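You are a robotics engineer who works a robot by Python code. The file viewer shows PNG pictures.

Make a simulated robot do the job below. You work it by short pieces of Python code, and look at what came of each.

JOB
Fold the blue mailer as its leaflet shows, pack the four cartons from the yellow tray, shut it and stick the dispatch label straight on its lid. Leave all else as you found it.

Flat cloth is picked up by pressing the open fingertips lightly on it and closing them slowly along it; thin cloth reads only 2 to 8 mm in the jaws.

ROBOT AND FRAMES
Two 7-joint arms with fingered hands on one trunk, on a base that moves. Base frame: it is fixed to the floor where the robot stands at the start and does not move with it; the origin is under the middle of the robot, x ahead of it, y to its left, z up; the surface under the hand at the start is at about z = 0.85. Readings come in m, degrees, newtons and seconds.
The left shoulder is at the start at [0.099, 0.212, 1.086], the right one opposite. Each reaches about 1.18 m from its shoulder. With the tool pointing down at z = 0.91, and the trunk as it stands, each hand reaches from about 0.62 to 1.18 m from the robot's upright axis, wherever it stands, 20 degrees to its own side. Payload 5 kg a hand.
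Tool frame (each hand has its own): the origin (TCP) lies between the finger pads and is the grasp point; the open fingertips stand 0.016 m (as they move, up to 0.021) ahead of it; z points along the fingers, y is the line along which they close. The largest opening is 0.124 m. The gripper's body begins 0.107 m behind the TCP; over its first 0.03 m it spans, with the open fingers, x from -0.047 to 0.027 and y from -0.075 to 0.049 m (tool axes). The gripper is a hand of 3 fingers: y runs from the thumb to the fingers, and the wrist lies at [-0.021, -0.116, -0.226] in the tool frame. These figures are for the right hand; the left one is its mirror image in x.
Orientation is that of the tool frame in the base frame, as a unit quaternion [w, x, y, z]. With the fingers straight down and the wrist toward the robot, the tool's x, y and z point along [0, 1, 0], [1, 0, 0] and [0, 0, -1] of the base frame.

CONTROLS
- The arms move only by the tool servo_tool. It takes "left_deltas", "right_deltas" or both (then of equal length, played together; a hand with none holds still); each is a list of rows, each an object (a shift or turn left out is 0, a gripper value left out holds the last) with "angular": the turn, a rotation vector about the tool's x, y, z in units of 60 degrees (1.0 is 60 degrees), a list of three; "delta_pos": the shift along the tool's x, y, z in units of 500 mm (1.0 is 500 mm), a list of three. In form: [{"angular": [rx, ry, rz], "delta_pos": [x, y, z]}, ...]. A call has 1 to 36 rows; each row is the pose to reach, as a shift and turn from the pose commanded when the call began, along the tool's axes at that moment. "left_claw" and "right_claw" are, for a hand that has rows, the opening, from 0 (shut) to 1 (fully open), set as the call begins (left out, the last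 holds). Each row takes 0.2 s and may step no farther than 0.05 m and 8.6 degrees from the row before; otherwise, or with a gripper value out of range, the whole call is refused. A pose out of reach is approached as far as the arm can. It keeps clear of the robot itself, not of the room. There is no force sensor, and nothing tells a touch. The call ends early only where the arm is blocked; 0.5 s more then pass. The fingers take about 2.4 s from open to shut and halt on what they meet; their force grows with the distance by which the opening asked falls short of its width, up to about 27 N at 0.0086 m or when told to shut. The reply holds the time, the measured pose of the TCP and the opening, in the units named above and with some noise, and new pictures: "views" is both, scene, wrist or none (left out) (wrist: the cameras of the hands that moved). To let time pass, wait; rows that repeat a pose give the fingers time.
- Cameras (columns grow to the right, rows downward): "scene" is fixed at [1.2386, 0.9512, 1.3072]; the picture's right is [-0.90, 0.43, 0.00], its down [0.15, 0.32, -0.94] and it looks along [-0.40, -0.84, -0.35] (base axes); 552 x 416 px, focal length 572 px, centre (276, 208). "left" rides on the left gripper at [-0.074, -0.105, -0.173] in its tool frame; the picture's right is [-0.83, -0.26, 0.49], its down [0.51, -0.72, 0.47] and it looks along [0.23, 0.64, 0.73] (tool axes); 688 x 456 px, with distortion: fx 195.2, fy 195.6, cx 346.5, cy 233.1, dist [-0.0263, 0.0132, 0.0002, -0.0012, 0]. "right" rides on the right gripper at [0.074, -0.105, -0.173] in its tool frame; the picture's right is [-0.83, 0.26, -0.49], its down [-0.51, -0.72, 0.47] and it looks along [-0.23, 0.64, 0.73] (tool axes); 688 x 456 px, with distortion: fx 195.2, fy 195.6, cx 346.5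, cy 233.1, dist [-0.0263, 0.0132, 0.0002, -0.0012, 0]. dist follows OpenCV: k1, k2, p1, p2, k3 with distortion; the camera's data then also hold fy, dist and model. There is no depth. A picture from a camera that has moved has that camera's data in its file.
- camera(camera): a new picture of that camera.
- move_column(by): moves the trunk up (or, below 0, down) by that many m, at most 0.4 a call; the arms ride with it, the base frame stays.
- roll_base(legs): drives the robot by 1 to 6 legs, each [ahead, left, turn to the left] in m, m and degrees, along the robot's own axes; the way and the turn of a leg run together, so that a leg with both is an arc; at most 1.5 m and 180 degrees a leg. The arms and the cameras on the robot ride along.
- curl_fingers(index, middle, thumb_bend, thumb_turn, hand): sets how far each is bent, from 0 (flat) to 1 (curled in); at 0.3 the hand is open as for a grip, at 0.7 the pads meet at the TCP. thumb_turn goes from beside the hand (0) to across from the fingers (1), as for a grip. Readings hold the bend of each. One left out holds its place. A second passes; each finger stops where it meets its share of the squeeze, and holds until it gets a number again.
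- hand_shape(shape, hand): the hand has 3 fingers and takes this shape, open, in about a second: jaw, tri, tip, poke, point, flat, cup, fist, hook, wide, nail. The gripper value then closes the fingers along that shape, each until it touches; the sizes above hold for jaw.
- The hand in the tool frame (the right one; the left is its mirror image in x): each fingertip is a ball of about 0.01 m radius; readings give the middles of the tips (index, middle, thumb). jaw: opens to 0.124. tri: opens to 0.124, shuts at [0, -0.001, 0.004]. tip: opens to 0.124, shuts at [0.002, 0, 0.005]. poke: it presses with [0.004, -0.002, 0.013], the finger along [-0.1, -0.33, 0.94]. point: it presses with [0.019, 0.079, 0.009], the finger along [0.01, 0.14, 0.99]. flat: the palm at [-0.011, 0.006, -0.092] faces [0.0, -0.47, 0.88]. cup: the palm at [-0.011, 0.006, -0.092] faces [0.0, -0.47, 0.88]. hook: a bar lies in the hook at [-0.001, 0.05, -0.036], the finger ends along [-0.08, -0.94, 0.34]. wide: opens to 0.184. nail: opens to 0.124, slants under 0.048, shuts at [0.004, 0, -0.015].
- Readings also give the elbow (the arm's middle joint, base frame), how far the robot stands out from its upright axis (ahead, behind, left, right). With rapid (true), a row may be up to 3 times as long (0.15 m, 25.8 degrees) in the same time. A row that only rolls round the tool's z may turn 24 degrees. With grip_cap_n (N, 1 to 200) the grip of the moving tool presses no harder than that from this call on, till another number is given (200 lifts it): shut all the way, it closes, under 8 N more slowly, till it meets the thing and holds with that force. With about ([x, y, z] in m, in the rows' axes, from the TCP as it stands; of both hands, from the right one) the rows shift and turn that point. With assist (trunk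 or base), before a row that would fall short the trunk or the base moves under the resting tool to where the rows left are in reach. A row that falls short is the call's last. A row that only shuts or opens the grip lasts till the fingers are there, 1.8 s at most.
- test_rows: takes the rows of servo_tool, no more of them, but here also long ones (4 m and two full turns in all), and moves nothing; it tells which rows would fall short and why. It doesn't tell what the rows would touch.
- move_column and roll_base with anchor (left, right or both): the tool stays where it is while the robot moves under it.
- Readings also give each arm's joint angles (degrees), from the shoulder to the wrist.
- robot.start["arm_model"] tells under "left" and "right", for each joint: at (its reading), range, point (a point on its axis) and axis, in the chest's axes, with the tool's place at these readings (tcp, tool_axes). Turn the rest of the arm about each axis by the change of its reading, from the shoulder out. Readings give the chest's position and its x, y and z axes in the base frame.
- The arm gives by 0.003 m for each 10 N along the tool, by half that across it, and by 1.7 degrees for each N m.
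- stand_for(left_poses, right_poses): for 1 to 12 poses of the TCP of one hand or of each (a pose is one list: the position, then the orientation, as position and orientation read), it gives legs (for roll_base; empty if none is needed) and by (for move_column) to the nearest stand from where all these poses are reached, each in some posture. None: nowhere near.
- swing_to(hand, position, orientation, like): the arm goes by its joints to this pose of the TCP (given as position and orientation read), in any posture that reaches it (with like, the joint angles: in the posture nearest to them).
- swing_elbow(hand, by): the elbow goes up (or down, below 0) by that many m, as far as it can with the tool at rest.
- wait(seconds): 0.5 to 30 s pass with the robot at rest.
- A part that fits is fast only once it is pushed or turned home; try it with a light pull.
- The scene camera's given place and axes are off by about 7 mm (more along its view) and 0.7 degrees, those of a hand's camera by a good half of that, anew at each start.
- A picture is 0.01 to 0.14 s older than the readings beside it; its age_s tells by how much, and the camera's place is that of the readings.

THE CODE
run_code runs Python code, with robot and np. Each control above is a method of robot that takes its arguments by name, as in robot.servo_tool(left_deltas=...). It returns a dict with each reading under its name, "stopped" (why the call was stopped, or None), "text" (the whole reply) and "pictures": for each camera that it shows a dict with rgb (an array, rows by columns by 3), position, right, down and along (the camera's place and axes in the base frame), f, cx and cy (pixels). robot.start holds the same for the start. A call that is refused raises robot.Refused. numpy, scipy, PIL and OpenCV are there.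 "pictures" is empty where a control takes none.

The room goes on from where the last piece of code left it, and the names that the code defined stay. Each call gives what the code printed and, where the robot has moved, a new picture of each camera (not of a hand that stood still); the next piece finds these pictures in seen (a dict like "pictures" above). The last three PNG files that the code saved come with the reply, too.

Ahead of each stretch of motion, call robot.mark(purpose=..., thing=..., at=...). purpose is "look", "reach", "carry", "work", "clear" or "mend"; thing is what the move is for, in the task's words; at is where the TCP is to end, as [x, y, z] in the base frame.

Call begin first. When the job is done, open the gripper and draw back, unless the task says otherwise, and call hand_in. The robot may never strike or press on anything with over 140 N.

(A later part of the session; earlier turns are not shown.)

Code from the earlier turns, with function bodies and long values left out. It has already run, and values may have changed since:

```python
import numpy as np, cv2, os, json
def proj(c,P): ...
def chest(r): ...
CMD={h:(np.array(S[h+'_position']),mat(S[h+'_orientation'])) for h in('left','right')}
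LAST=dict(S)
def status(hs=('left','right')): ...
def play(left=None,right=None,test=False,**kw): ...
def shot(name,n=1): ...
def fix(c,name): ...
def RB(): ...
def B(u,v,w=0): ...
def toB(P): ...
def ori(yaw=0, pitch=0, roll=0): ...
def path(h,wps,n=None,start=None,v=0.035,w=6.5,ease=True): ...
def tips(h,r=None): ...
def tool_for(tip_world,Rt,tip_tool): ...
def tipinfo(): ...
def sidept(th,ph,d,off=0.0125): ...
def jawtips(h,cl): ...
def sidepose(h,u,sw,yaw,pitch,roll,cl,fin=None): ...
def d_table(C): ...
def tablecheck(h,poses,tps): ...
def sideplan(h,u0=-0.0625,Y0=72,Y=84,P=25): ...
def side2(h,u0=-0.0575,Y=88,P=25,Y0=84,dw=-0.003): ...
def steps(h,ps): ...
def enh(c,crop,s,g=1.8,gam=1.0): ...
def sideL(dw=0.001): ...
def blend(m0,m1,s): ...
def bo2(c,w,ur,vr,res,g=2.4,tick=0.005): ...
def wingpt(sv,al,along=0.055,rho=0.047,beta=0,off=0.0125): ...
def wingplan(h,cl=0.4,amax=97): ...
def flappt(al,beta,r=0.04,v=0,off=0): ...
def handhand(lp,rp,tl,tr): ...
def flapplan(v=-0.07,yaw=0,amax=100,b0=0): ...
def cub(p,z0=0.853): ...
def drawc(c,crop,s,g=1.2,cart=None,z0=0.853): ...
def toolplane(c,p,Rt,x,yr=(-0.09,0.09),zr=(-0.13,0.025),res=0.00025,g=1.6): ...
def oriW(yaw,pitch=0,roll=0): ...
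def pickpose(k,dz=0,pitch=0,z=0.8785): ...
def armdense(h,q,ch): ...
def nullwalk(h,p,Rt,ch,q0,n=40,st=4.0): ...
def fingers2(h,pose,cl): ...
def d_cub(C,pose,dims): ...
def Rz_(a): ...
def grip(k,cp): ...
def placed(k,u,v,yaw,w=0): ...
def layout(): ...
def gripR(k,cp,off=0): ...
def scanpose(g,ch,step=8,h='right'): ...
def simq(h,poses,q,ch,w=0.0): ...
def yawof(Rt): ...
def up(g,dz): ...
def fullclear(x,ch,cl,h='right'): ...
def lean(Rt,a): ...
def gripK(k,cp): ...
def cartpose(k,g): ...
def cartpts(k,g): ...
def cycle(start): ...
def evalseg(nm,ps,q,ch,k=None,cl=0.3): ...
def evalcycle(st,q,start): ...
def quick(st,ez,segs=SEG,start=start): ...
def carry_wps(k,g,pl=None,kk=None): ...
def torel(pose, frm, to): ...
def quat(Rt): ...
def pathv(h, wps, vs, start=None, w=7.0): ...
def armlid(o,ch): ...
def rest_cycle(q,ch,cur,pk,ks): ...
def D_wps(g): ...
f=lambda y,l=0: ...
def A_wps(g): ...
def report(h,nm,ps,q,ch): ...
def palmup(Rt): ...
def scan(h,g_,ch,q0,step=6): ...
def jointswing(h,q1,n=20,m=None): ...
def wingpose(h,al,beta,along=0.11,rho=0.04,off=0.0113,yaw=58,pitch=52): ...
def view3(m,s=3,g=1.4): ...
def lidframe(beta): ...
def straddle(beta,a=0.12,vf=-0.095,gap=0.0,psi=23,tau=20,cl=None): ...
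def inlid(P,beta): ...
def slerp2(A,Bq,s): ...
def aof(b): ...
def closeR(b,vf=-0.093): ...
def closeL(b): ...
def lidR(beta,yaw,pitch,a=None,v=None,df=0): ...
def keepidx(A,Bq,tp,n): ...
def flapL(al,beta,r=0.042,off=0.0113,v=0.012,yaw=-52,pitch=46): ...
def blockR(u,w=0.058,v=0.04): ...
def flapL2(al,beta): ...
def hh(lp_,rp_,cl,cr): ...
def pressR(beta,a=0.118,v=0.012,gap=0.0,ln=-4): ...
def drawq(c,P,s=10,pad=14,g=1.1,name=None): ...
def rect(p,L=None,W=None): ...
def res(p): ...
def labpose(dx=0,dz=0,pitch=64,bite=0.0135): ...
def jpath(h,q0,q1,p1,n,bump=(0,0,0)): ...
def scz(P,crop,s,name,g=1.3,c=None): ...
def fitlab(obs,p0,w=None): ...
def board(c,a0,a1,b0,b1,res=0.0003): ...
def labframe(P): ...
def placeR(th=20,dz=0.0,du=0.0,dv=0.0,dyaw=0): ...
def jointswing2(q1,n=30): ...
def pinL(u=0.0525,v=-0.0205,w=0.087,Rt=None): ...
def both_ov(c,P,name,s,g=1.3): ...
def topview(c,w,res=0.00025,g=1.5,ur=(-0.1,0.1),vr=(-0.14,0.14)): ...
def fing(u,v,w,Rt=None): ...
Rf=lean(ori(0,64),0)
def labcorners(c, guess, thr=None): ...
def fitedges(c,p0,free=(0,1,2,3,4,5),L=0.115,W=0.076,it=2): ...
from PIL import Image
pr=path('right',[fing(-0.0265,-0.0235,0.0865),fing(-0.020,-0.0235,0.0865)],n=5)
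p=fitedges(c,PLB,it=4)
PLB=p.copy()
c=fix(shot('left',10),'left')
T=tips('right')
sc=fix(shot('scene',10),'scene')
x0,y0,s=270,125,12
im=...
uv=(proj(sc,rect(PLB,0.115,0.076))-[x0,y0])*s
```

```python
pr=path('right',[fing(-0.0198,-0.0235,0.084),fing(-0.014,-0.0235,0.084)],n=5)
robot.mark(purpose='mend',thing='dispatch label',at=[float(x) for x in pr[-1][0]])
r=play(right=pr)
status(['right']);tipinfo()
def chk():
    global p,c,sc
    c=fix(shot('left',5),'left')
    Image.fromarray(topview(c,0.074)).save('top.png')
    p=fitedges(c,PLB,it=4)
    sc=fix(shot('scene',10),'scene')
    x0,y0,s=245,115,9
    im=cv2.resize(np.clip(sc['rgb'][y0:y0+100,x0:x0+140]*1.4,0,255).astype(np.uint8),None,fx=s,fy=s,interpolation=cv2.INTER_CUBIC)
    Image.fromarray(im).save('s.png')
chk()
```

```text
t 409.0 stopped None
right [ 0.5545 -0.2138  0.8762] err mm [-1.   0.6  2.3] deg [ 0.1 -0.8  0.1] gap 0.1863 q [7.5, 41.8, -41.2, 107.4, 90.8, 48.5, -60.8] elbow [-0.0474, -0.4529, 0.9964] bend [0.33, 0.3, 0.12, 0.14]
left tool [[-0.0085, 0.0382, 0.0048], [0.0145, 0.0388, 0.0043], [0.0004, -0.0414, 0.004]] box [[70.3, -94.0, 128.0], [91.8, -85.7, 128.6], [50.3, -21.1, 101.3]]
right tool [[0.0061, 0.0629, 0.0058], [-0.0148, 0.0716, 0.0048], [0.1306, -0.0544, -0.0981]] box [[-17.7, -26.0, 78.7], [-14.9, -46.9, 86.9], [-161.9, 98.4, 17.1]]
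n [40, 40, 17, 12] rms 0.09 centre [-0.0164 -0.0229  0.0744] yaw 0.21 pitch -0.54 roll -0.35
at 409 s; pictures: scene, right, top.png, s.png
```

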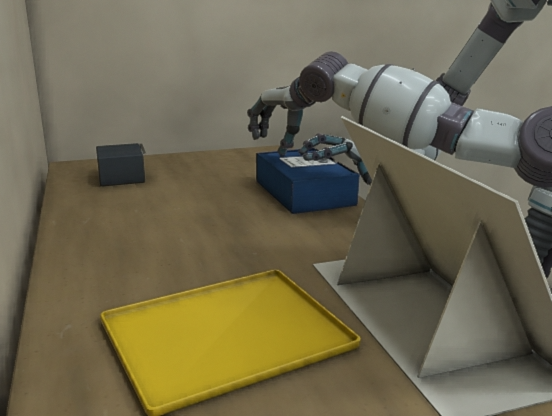

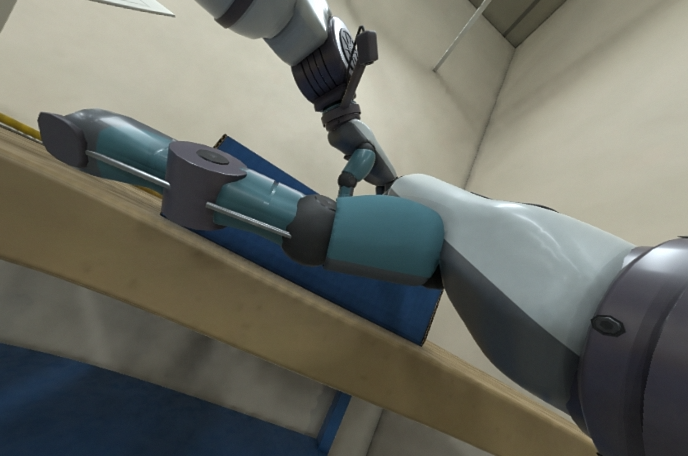

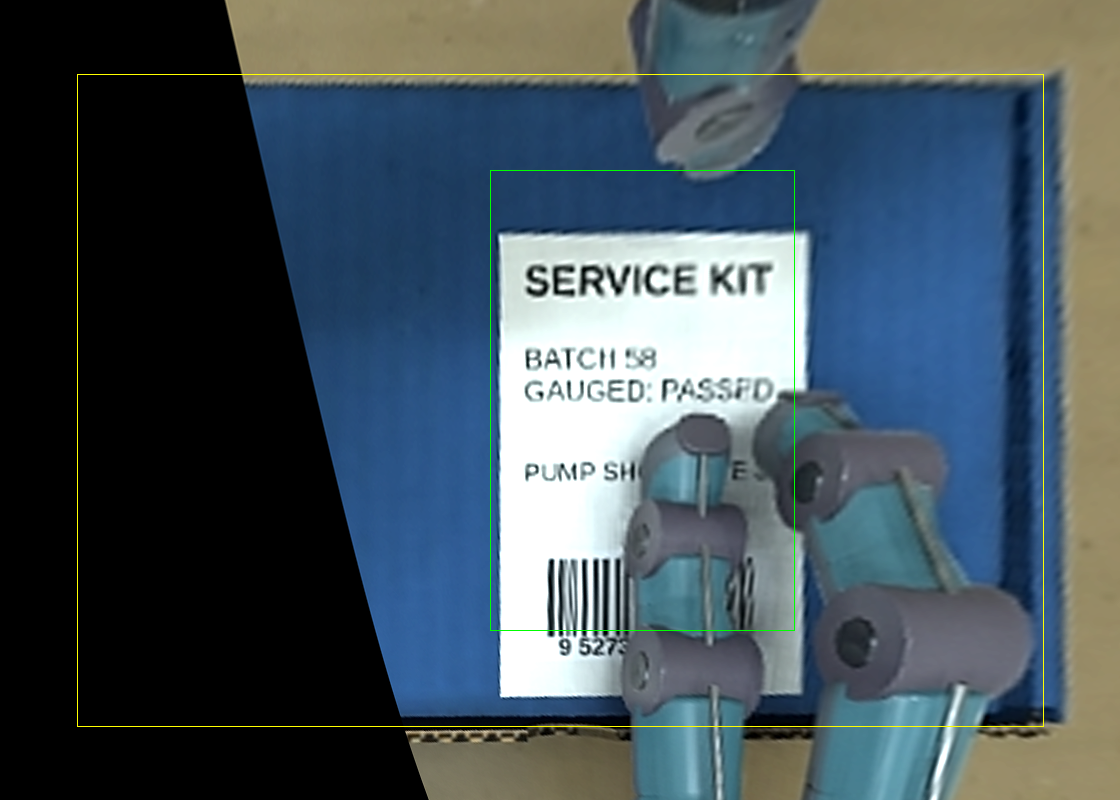

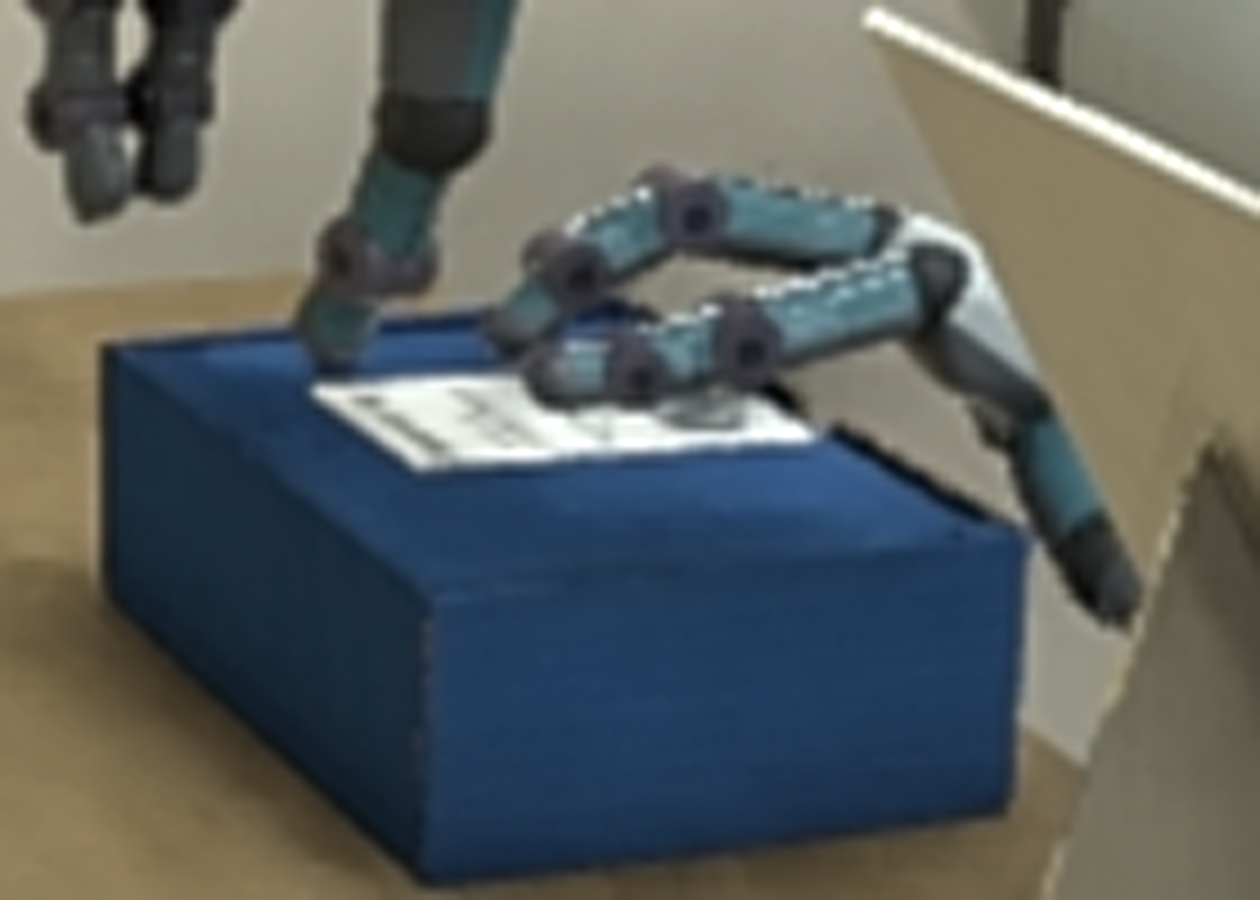

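```python
TI2=np.array([0.0068,0.0632,0.0068])
Rg=RB()@RB().T@ori(0,53) if False else ori(0,53)
print(np.round(Rf-ori(0,64),4))
def fing2(u,v,w,Rt=None): return tool_for(B(u,v,w),Rg if Rt is None else Rt,TI2)
print(toB(CMD['right'][0]+CMD['right'][1]@TI2))
pr=path('right',[fing2(-0.017,-0.0245,0.0790,ori(0,60)),fing2(-0.017,-0.0240,0.0785,ori(0,54)),fing2(-0.0165,-0.0238,0.0765),fing2(-0.011,-0.0238,0.0762)],n=7,w=3.0,v=0.004)
q=np.array(LAST['right_joint angles'])
o=report('right','tilt',pr,q,chest(LAST))
hh([CMD['left']]*len(pr),pr,0.47,1.0)
robot.mark(purpose='mend',thing='dispatch label',at=[float(x) for x in pr[-1][0]])
r=play(right=pr)
status(['right']);tipinfo()
chk()
```

```text
[[0. 0. 0.]
 [0. 0. 0.]
 [0. 0. 0.]]
[-0.01490267 -0.0257      0.07576197]
  right tilt 7 mg 29 err 0.0 easel 0.37 wall 0.242 table 0.03 [  7.  44. -39. 115. 114.  44. -80.] [-0.05 -0.47  1.01] dq 7.0
hh [(0.045, 22, 10), (0.044, 22, 10), (0.044, 22, 10), (0.042, 22, 10), (0.041, 22, 10), (0.039, 22, 10), (0.036, 22, 10)]
t 410.8 stopped None
right [ 0.5497 -0.2118  0.8841] err mm [-0.2  0.1  2.3] deg [ 0.1 -0.5  0. ] gap 0.1864 q [6.9, 44.1, -38.8, 114.9, 113.0, 44.5, -79.0] elbow [-0.0522, -0.4695, 1.008] bend [0.33, 0.3, 0.12, 0.14]
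left tool [[-0.0085, 0.0382, 0.0048], [0.0145, 0.0388, 0.0043], [0.0004, -0.0414, 0.004]] box [[69.5, -94.6, 127.5], [91.0, -86.3, 128.1], [49.6, -21.7, 100.8]]
right tool [[0.0061, 0.0629, 0.0058], [-0.0148, 0.0716, 0.0048], [0.1306, -0.0544, -0.0981]] box [[-12.7, -24.5, 79.2], [-8.3, -45.4, 86.8], [-166.0, 100.1, 47.0]]
n [40, 40, 20, 22] rms 0.09 centre [-0.0164 -0.023   0.0736] yaw 0.29 pitch -1.12 roll -0.37
at 411 s; pictures: scene, right, top.png, s.png
```

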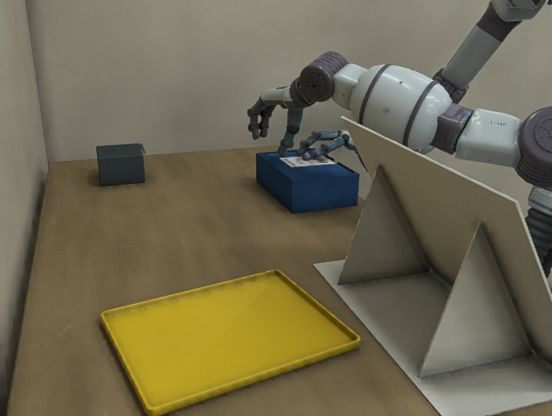

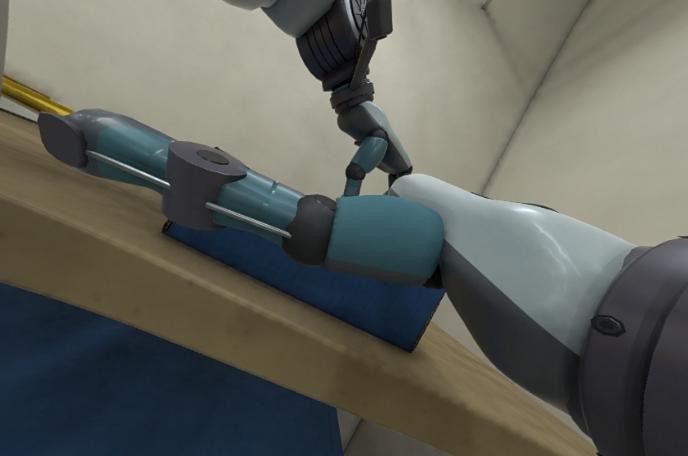

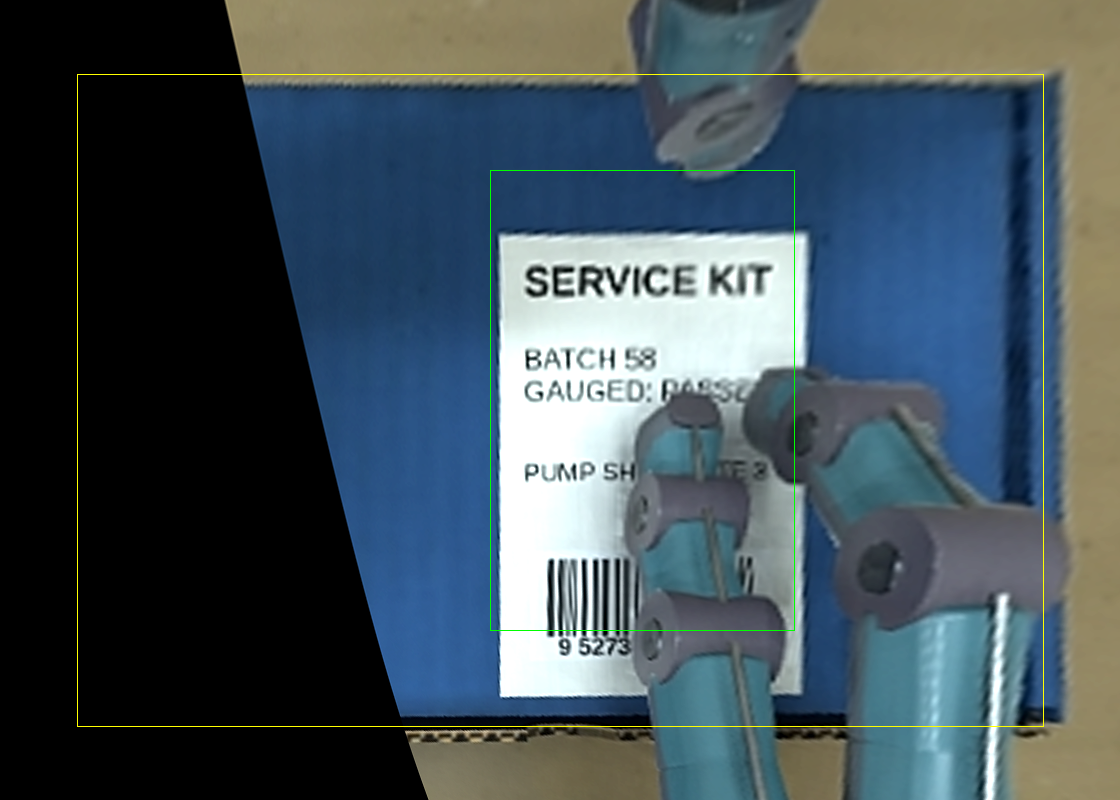

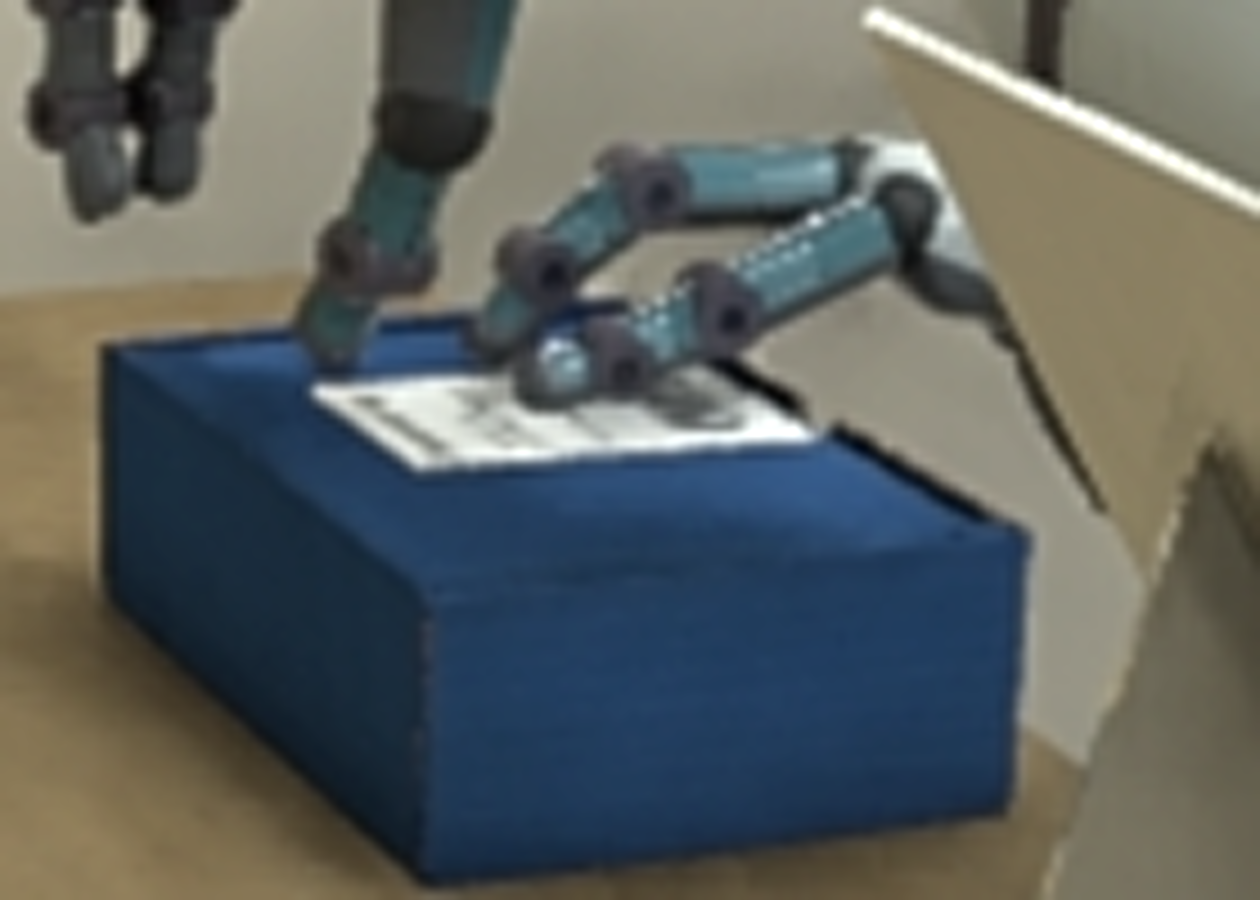

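```python
import os,glob
print(sorted(glob.glob('*.png')))
names=[k for k,v in globals().items() if isinstance(v,np.ndarray) and v.ndim==3 and v.shape[-1]==3 and v.shape[0]>100]
print([(k,globals()[k].shape) for k in names])
names=[k for k,v in list(globals().items()) if isinstance(v,dict) and 'rgb' in v]
print(names)
names=[k for k,v in list(globals().items()) if isinstance(v,dict) and any(isinstance(x,dict) and 'rgb' in x for x in v.values())]
print(names)
```

```text
['a.png', 'b.png', 'c.png', 'l.png', 'leaf.png', 'o_left.png', 'o_right.png', 'o_scene.png', 'ov_left.png', 'ov_right.png', 'ov_scene.png', 'r.png', 's.png', 's0_left.png', 's0_right.png', 's0_scene.png', 'top.png']
[('im', (720, 1320, 3)), ('c_', (770, 630, 3))]
['sc', 'L0', 'R0', 'c', 'LK', 'SC1', 'R1', 'R2', 'SC2', 'R3', 'L3', 'R4', 'L4', 'RP', 'cL', 'RT1', 'LT1', 'SC3', 'LB', 'RBk', 'RT2', 'LT2', 'RPK', 'SC4', 'cc', 'RS', 'SA', 'LA', 'RC', 'LT3', 'cS']
['seen', 'P0', 'V3', 'sc_']
at 411 s; pictures: none, as the robot has not moved
```

View leaf.png

```text
The path leaf.png is not an absolute path, it should start with `/`. Maybe you meant /leaf.png?
```

```python
print(os.getcwd())
im=Image.open('leaf.png');print(im.size);im.save('a.png')
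```

```text
/workdir/runs/start0
(1516, 1091)
at 411 s; pictures: a.png
```

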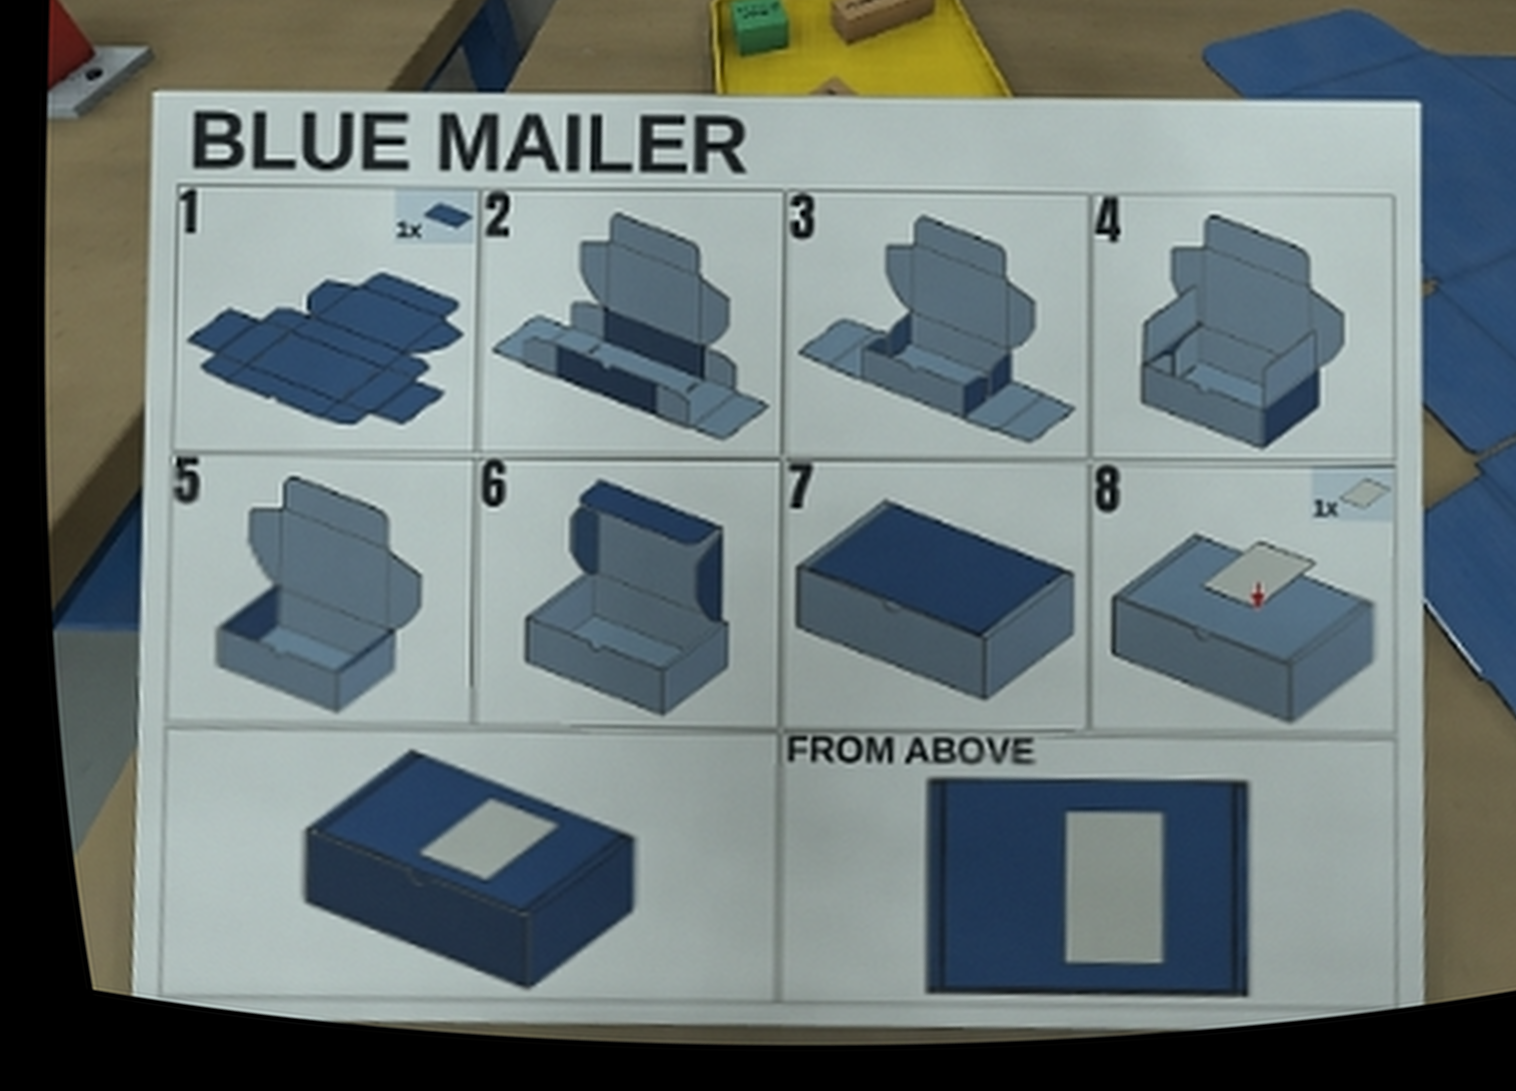

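```python
PLB=p.copy(); c_before=c
TI2=np.array([0.0061,0.0629,0.0058])
R65=ori(0,65)
wps=[fing2(-0.013,-0.0245,0.085,ori(0,54)),fing2(-0.028,-0.050,0.090,ori(0,60)),fing2(-0.043,-0.073,0.085,R65),fing2(-0.044,-0.0755,0.0768,R65),fing2(-0.044,-0.0715,0.0765,R65),fing2(-0.044,-0.0645,0.0765,R65)]
pr=pathv('right',wps,[0.006,0.012,0.018,0.010,0.004,0.003,0.003])
print(len(pr))
q=np.array(LAST['right_joint angles'])
o=report('right','side',pr,q,chest(LAST))
hh([CMD['left']]*len(pr),pr,0.47,1.0)
robot.mark(purpose='work',thing='dispatch label',at=[float(x) for x in pr[-1][0]])
r=play(right=pr)
status(['right']);tipinfo()
chk()
A=topview(c_before,0.074).astype(float);Bm=topview(c,0.074).astype(float)
Image.fromarray(np.dstack([A[...,1],Bm[...,1],Bm[...,1]]).astype(np.uint8)).save('b.png')
```

```text
11
  right side 11 mg 29 err 0.0 easel 0.375 wall 0.227 table 0.041 [  3.  45. -38. 108.  88.  49. -56.] [-0.08 -0.47  1.02] dq 6.0
hh [(0.035, 22, 10), (0.041, 22, 10), (0.052, 21, 9), (0.064, 21, 9), (0.076, 21, 9), (0.083, 21, 9), (0.085, 21, 9), (0.084, 21, 9), (0.083, 21, 9), (0.082, 21, 9), (0.081, 21, 9)]
t 413.4 stopped None
right [ 0.5245 -0.252   0.8764] err mm [-0.5 -2.2  2.5] deg [ 0.  -0.3 -0.5] gap 0.1867 q [2.5, 45.4, -37.9, 108.8, 87.8, 49.6, -56.0] elbow [-0.0795, -0.472, 1.0168] bend [0.34, 0.3, 0.12, 0.14]
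left tool [[-0.0085, 0.0382, 0.0048], [0.0145, 0.0388, 0.0043], [0.0004, -0.0414, 0.004]] box [[68.8, -94.1, 126.4], [90.3, -85.8, 127.0], [48.8, -21.3, 99.9]]
right tool [[0.005, 0.0628, 0.0057], [-0.0148, 0.0716, 0.0048], [0.1306, -0.0544, -0.0981]] box [[-44.6, -68.2, 79.1], [-42.0, -88.0, 87.4], [-186.7, 58.8, 16.1]]
n [40, 40, 40, 40] rms 0.28 centre [-0.0166 -0.0233  0.0728] yaw 0.45 pitch -2.36 roll -0.54
at 413 s; pictures: scene, right, top.png, s.png, b.png
```

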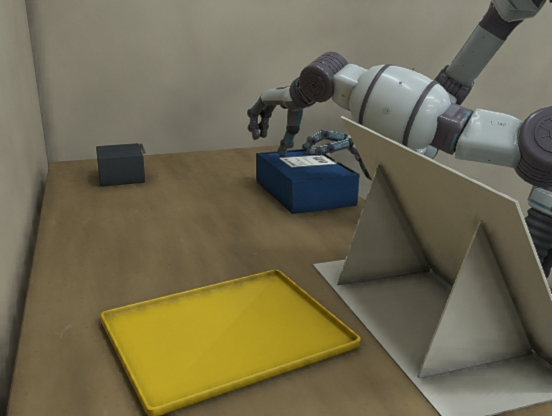

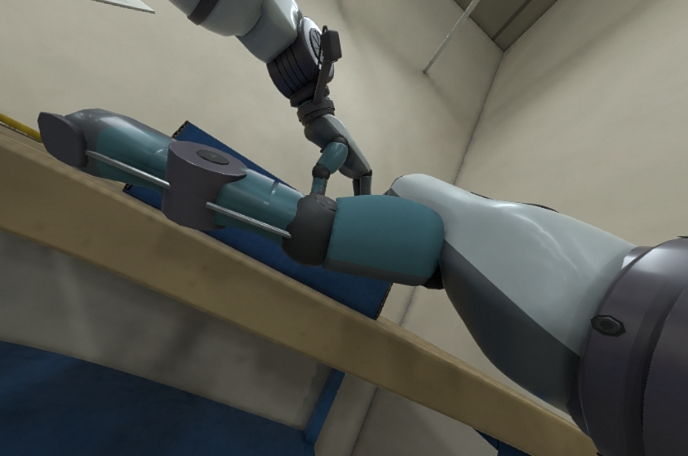

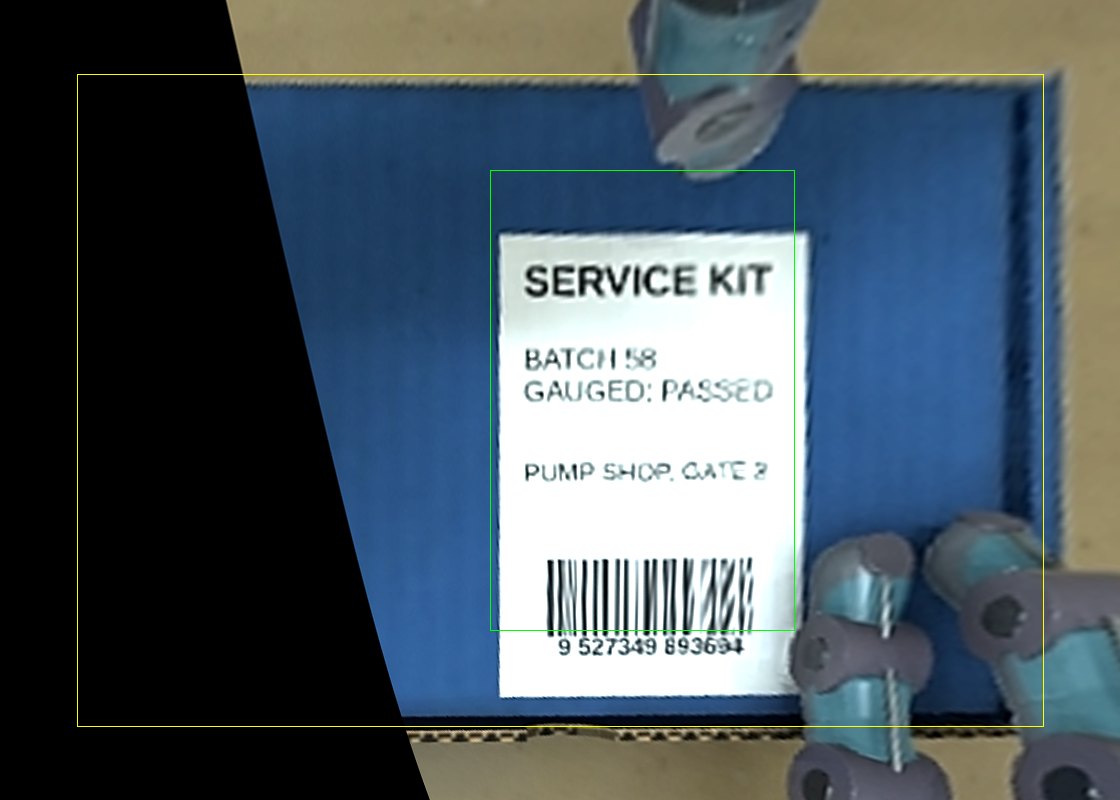

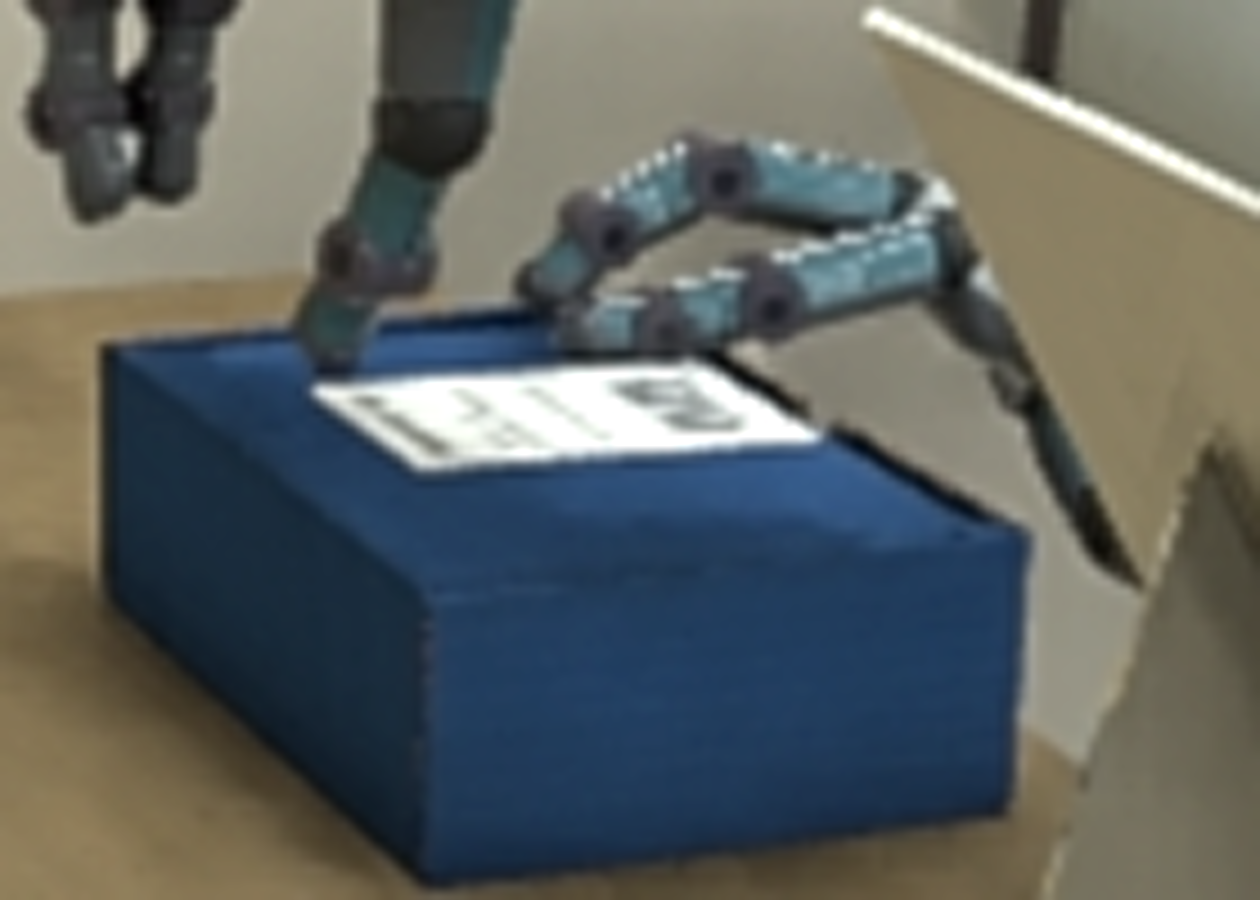

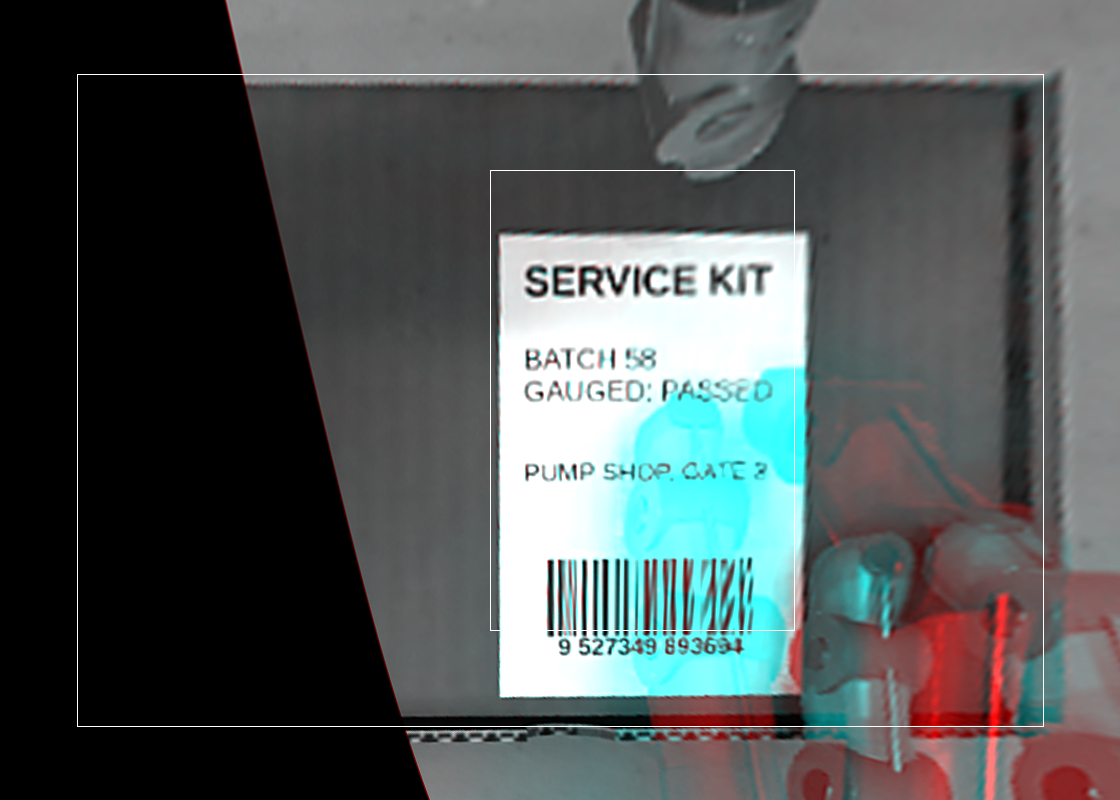

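```python
c_before=c
pr=path('right',[fing2(-0.044,-0.061,0.0765,R65)],n=2)
robot.mark(purpose='work',thing='dispatch label',at=[float(x) for x in pr[-1][0]])
r=play(right=pr)
status(['right']);tipinfo()
chk()
A=topview(c_before,0.074).astype(float);Bm=topview(c,0.074).astype(float)
Image.fromarray(np.dstack([A[...,1],Bm[...,1],Bm[...,1]]).astype(np.uint8)).save('b.png')
```

```text
t 414.1 stopped None
right [ 0.5241 -0.2474  0.8758] err mm [-1.2 -1.1  1.9] deg [-0.1 -0.3 -0.6] gap 0.1867 q [2.6, 45.1, -38.0, 108.8, 87.8, 49.5, -56.4] elbow [-0.0801, -0.4698, 1.0192] bend [0.34, 0.3, 0.12, 0.14]
left tool [[-0.0085, 0.0382, 0.0048], [0.0145, 0.0388, 0.0043], [0.0004, -0.0414, 0.004]] box [[68.7, -94.0, 126.7], [90.2, -85.8, 127.3], [48.7, -21.2, 100.2]]
right tool [[0.0051, 0.0614, 0.0064], [-0.0148, 0.0716, 0.0048], [0.1306, -0.0544, -0.0981]] box [[-45.4, -63.5, 76.9], [-42.8, -83.4, 86.9], [-187.4, 63.5, 15.2]]
n [40, 40, 40, 29] rms 0.11 centre [-0.0164 -0.0229  0.0735] yaw 0.31 pitch -1.34 roll -0.46
at 414 s; pictures: scene, right, top.png, s.png, b.png
```

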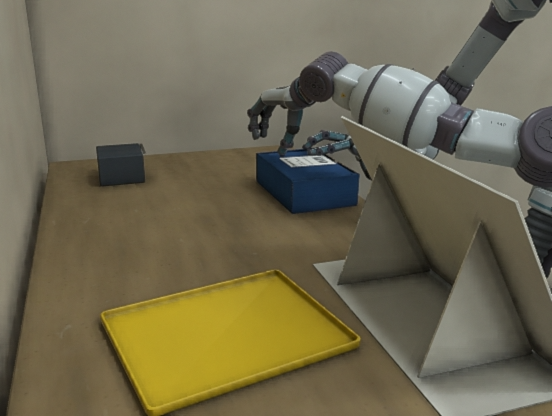

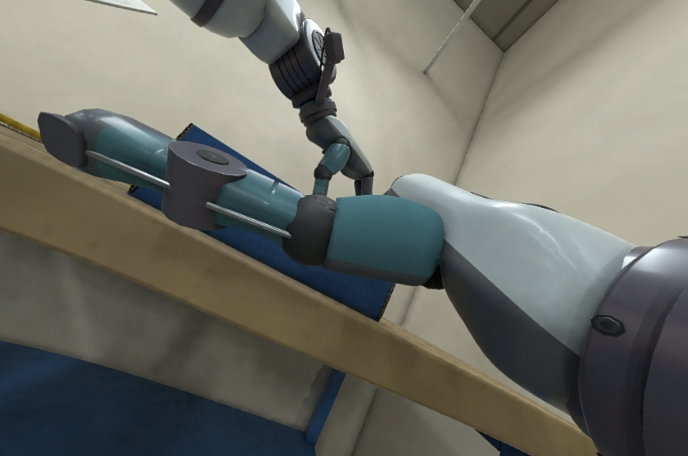

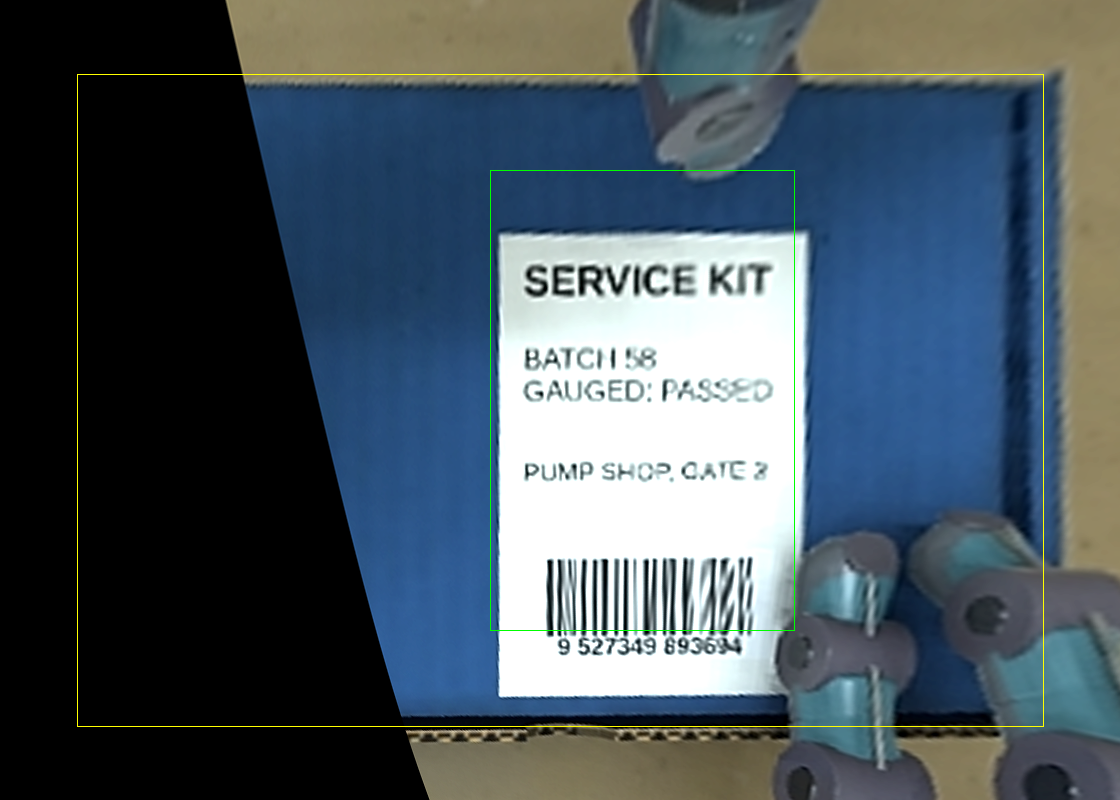

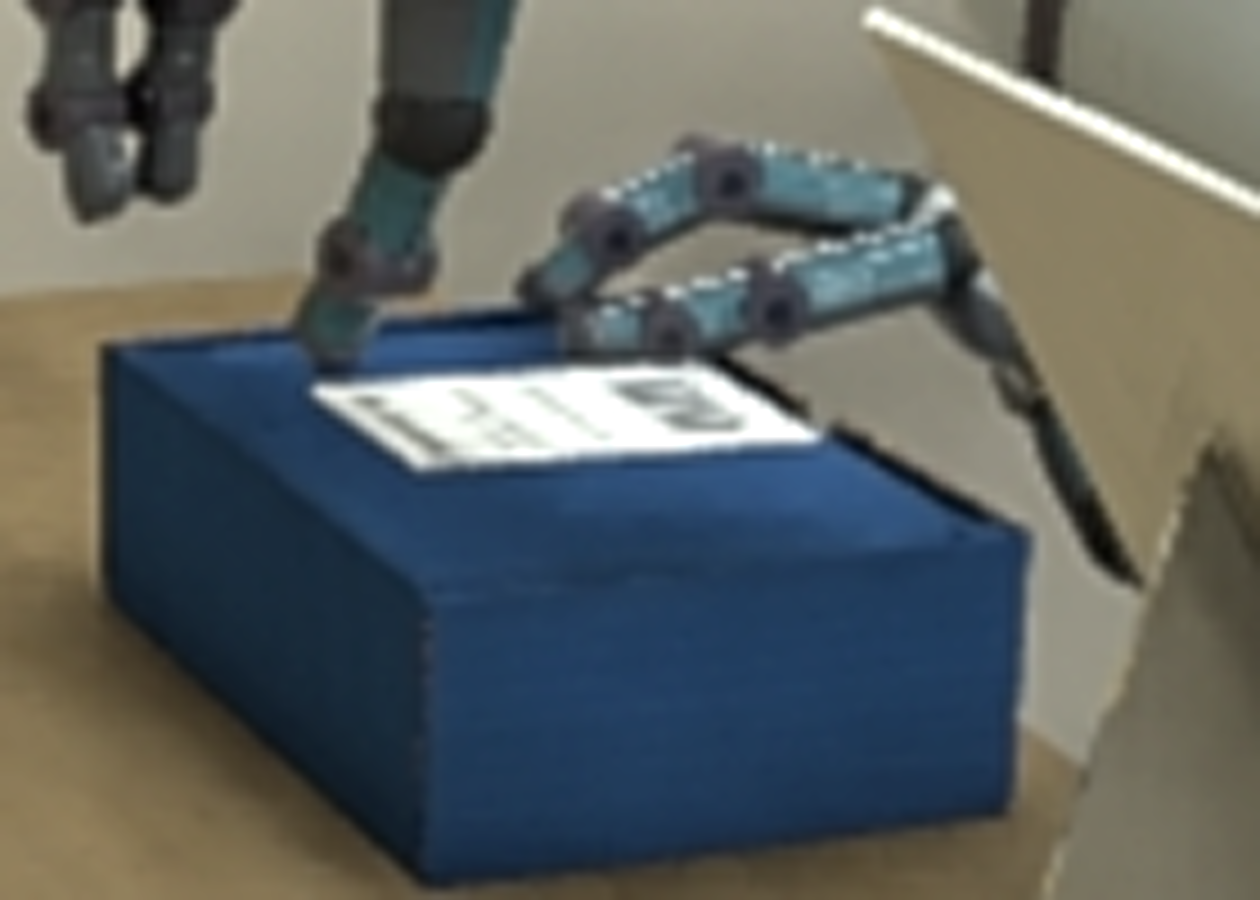

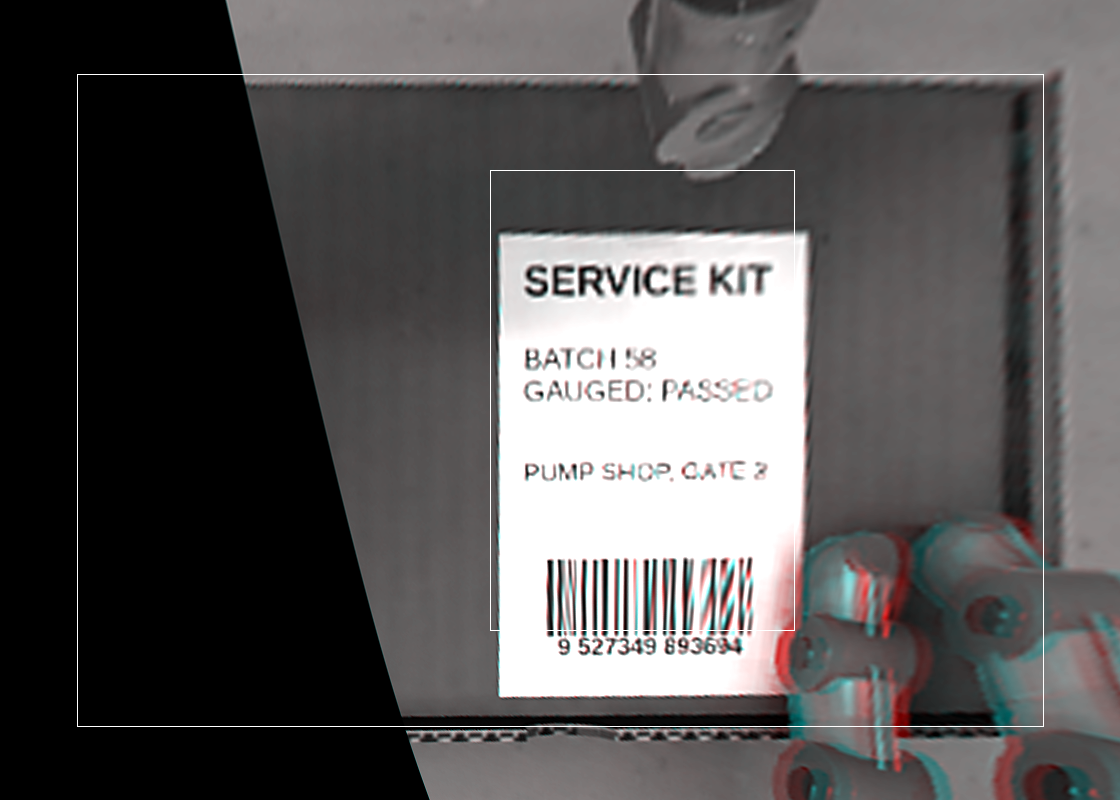

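```python
PLB=p.copy()
TI2=np.array([0.0055,0.0618,0.0062])
lA=pathv('left',[pinL(0.036,-0.047,0.095),pinL(0.031,-0.051,0.0835)],[0.010,0.014,0.005])
rA=path('right',[fing2(-0.044,0.004,0.0762,R65)],v=0.013)
lB=path('left',[pinL(0.031,0.005,0.0835)],v=0.013,start=lA[-1])
print(len(lA),len(rA),len(lB))
r0=CMD['right']
k=len(lA)-1
L=lA+[lA[-1]]*(len(rA)-2)+lB
Rr=[r0]*k+rA+[rA[-1]]*(len(L)-k-len(rA))
print(len(L),len(Rr))
ql=np.array(LAST['left_joint angles']);qr=np.array(LAST['right_joint angles']);ch=chest(LAST)
ol=report('left','smooth',L,ql,ch);orr=report('right','smooth',Rr,qr,ch)
hh(L,Rr,0.47,1.0)
# way back
lC=pathv('left',[pinL(0.031,0.005,0.11),pinL(0.025,0.02,0.17),pinL(0.01,0.045,0.23)],[0.012,0.03,0.04,0.02],start=L[-1])
rC=pathv('right',[fing2(-0.046,0.002,0.095,R65),fing2(-0.075,-0.06,0.15,R65),fing2(-0.11,-0.17,0.21,R65)],[0.012,0.03,0.045,0.025],start=Rr[-1])
print(len(lC),len(rC))
n=max(len(lC),len(rC));lC+= [lC[-1]]*(n-len(lC));rC+=[rC[-1]]*(n-len(rC))
o1=report('left','back',lC,ol[-1][0],ch);o2=report('right','back',rC,orr[-1][0],ch)
hh(lC,rC,1.0,1.0)
```

```text
5 6 5
14 14
  left smooth 14 mg 31 err 0.0 easel 0.12 wall 0.569 table 0.161 [ 52.  13. -51.  87.  59. -51. -21.] [0.36 0.31 1.04] dq 1.0
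  right smooth 14 mg 35 err 0.0 easel 0.36 wall 0.236 table 0.041 [  4.  39. -41. 109.  88.  49. -64.] [-0.07 -0.43  0.98] dq 2.0
hh [(0.073, 21, 9), (0.067, 21, 9), (0.059, 21, 9), (0.053, 22, 9), (0.048, 22, 9), (0.046, 22, 9), (0.047, 22, 9), (0.046, 22, 15), (0.047, 22, 15), (0.047, 22, 15), (0.046, 22, 15), (0.046, 22, 9), (0.046, 22, 9), (0.047, 22, 9)]
6 8
  left back 8 mg 36 err 0.0 easel 0.123 wall 0.626 table 0.169 [ 58.  18. -47. 100.  61. -62. -10.] [0.39 0.35 1.08] dq 3.0
  right back 8 mg 17 err 0.0 easel 0.362 wall 0.116 table 0.057 [-15.  69. -23. 127.  99.  56. -53.] [-0.12 -0.59  1.19] dq 5.0
hh [(0.047, 22, 9), (0.062, 21, 9), (0.089, 21, 9), (0.121, 9, 10), (0.129, 9, 10), (0.143, 9, 10), (0.157, 9, 10), (0.171, 9, 9)]
at 414 s; pictures: none, as the robot has not moved
```

```python
robot.mark(purpose='work',thing='dispatch label',at=[float(x) for x in L[-1][0]])
r=play(left=L,right=Rr)
status();tipinfo()
chk()
```

```text
t 417.4 stopped None
left [ 0.6476 -0.2191  0.9542] err mm [-1.3  0.4  1.3] deg [-0.1  0.2  0.1] gap 0.0576 q [51.9, 13.2, -50.7, 87.7, 58.7, -51.0, -20.6] elbow [0.3595, 0.3151, 1.0367] bend [0.51, 0.51, 0.51, 1.0]
right [ 0.5321 -0.1807  0.8745] err mm [ 0.7  0.3 -0.3] deg [ 0.1 -0.  -0. ] gap 0.1879 q [4.3, 39.0, -40.7, 109.5, 88.4, 49.0, -63.6] elbow [-0.0696, -0.4303, 0.9842] bend [0.33, 0.3, 0.12, 0.14]
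left tool [[-0.0085, 0.0382, 0.0048], [0.0145, 0.0388, 0.0043], [-0.0005, -0.0411, 0.004]] box [[49.7, -66.7, 110.8], [71.2, -58.4, 111.4], [28.9, 5.6, 84.4]]
right tool [[0.0042, 0.0641, 0.0065], [-0.0148, 0.0716, 0.0048], [0.1306, -0.0544, -0.0981]] box [[-42.2, 2.9, 77.9], [-40.5, -16.1, 85.4], [-187.0, 129.5, 14.8]]
n [22, 37, 5, 28] rms 0.07 centre [-0.0177 -0.0228  0.0729] yaw 0.03 pitch -1.07 roll -0.34
at 417 s; pictures: scene, right, left, top.png, s.png
```

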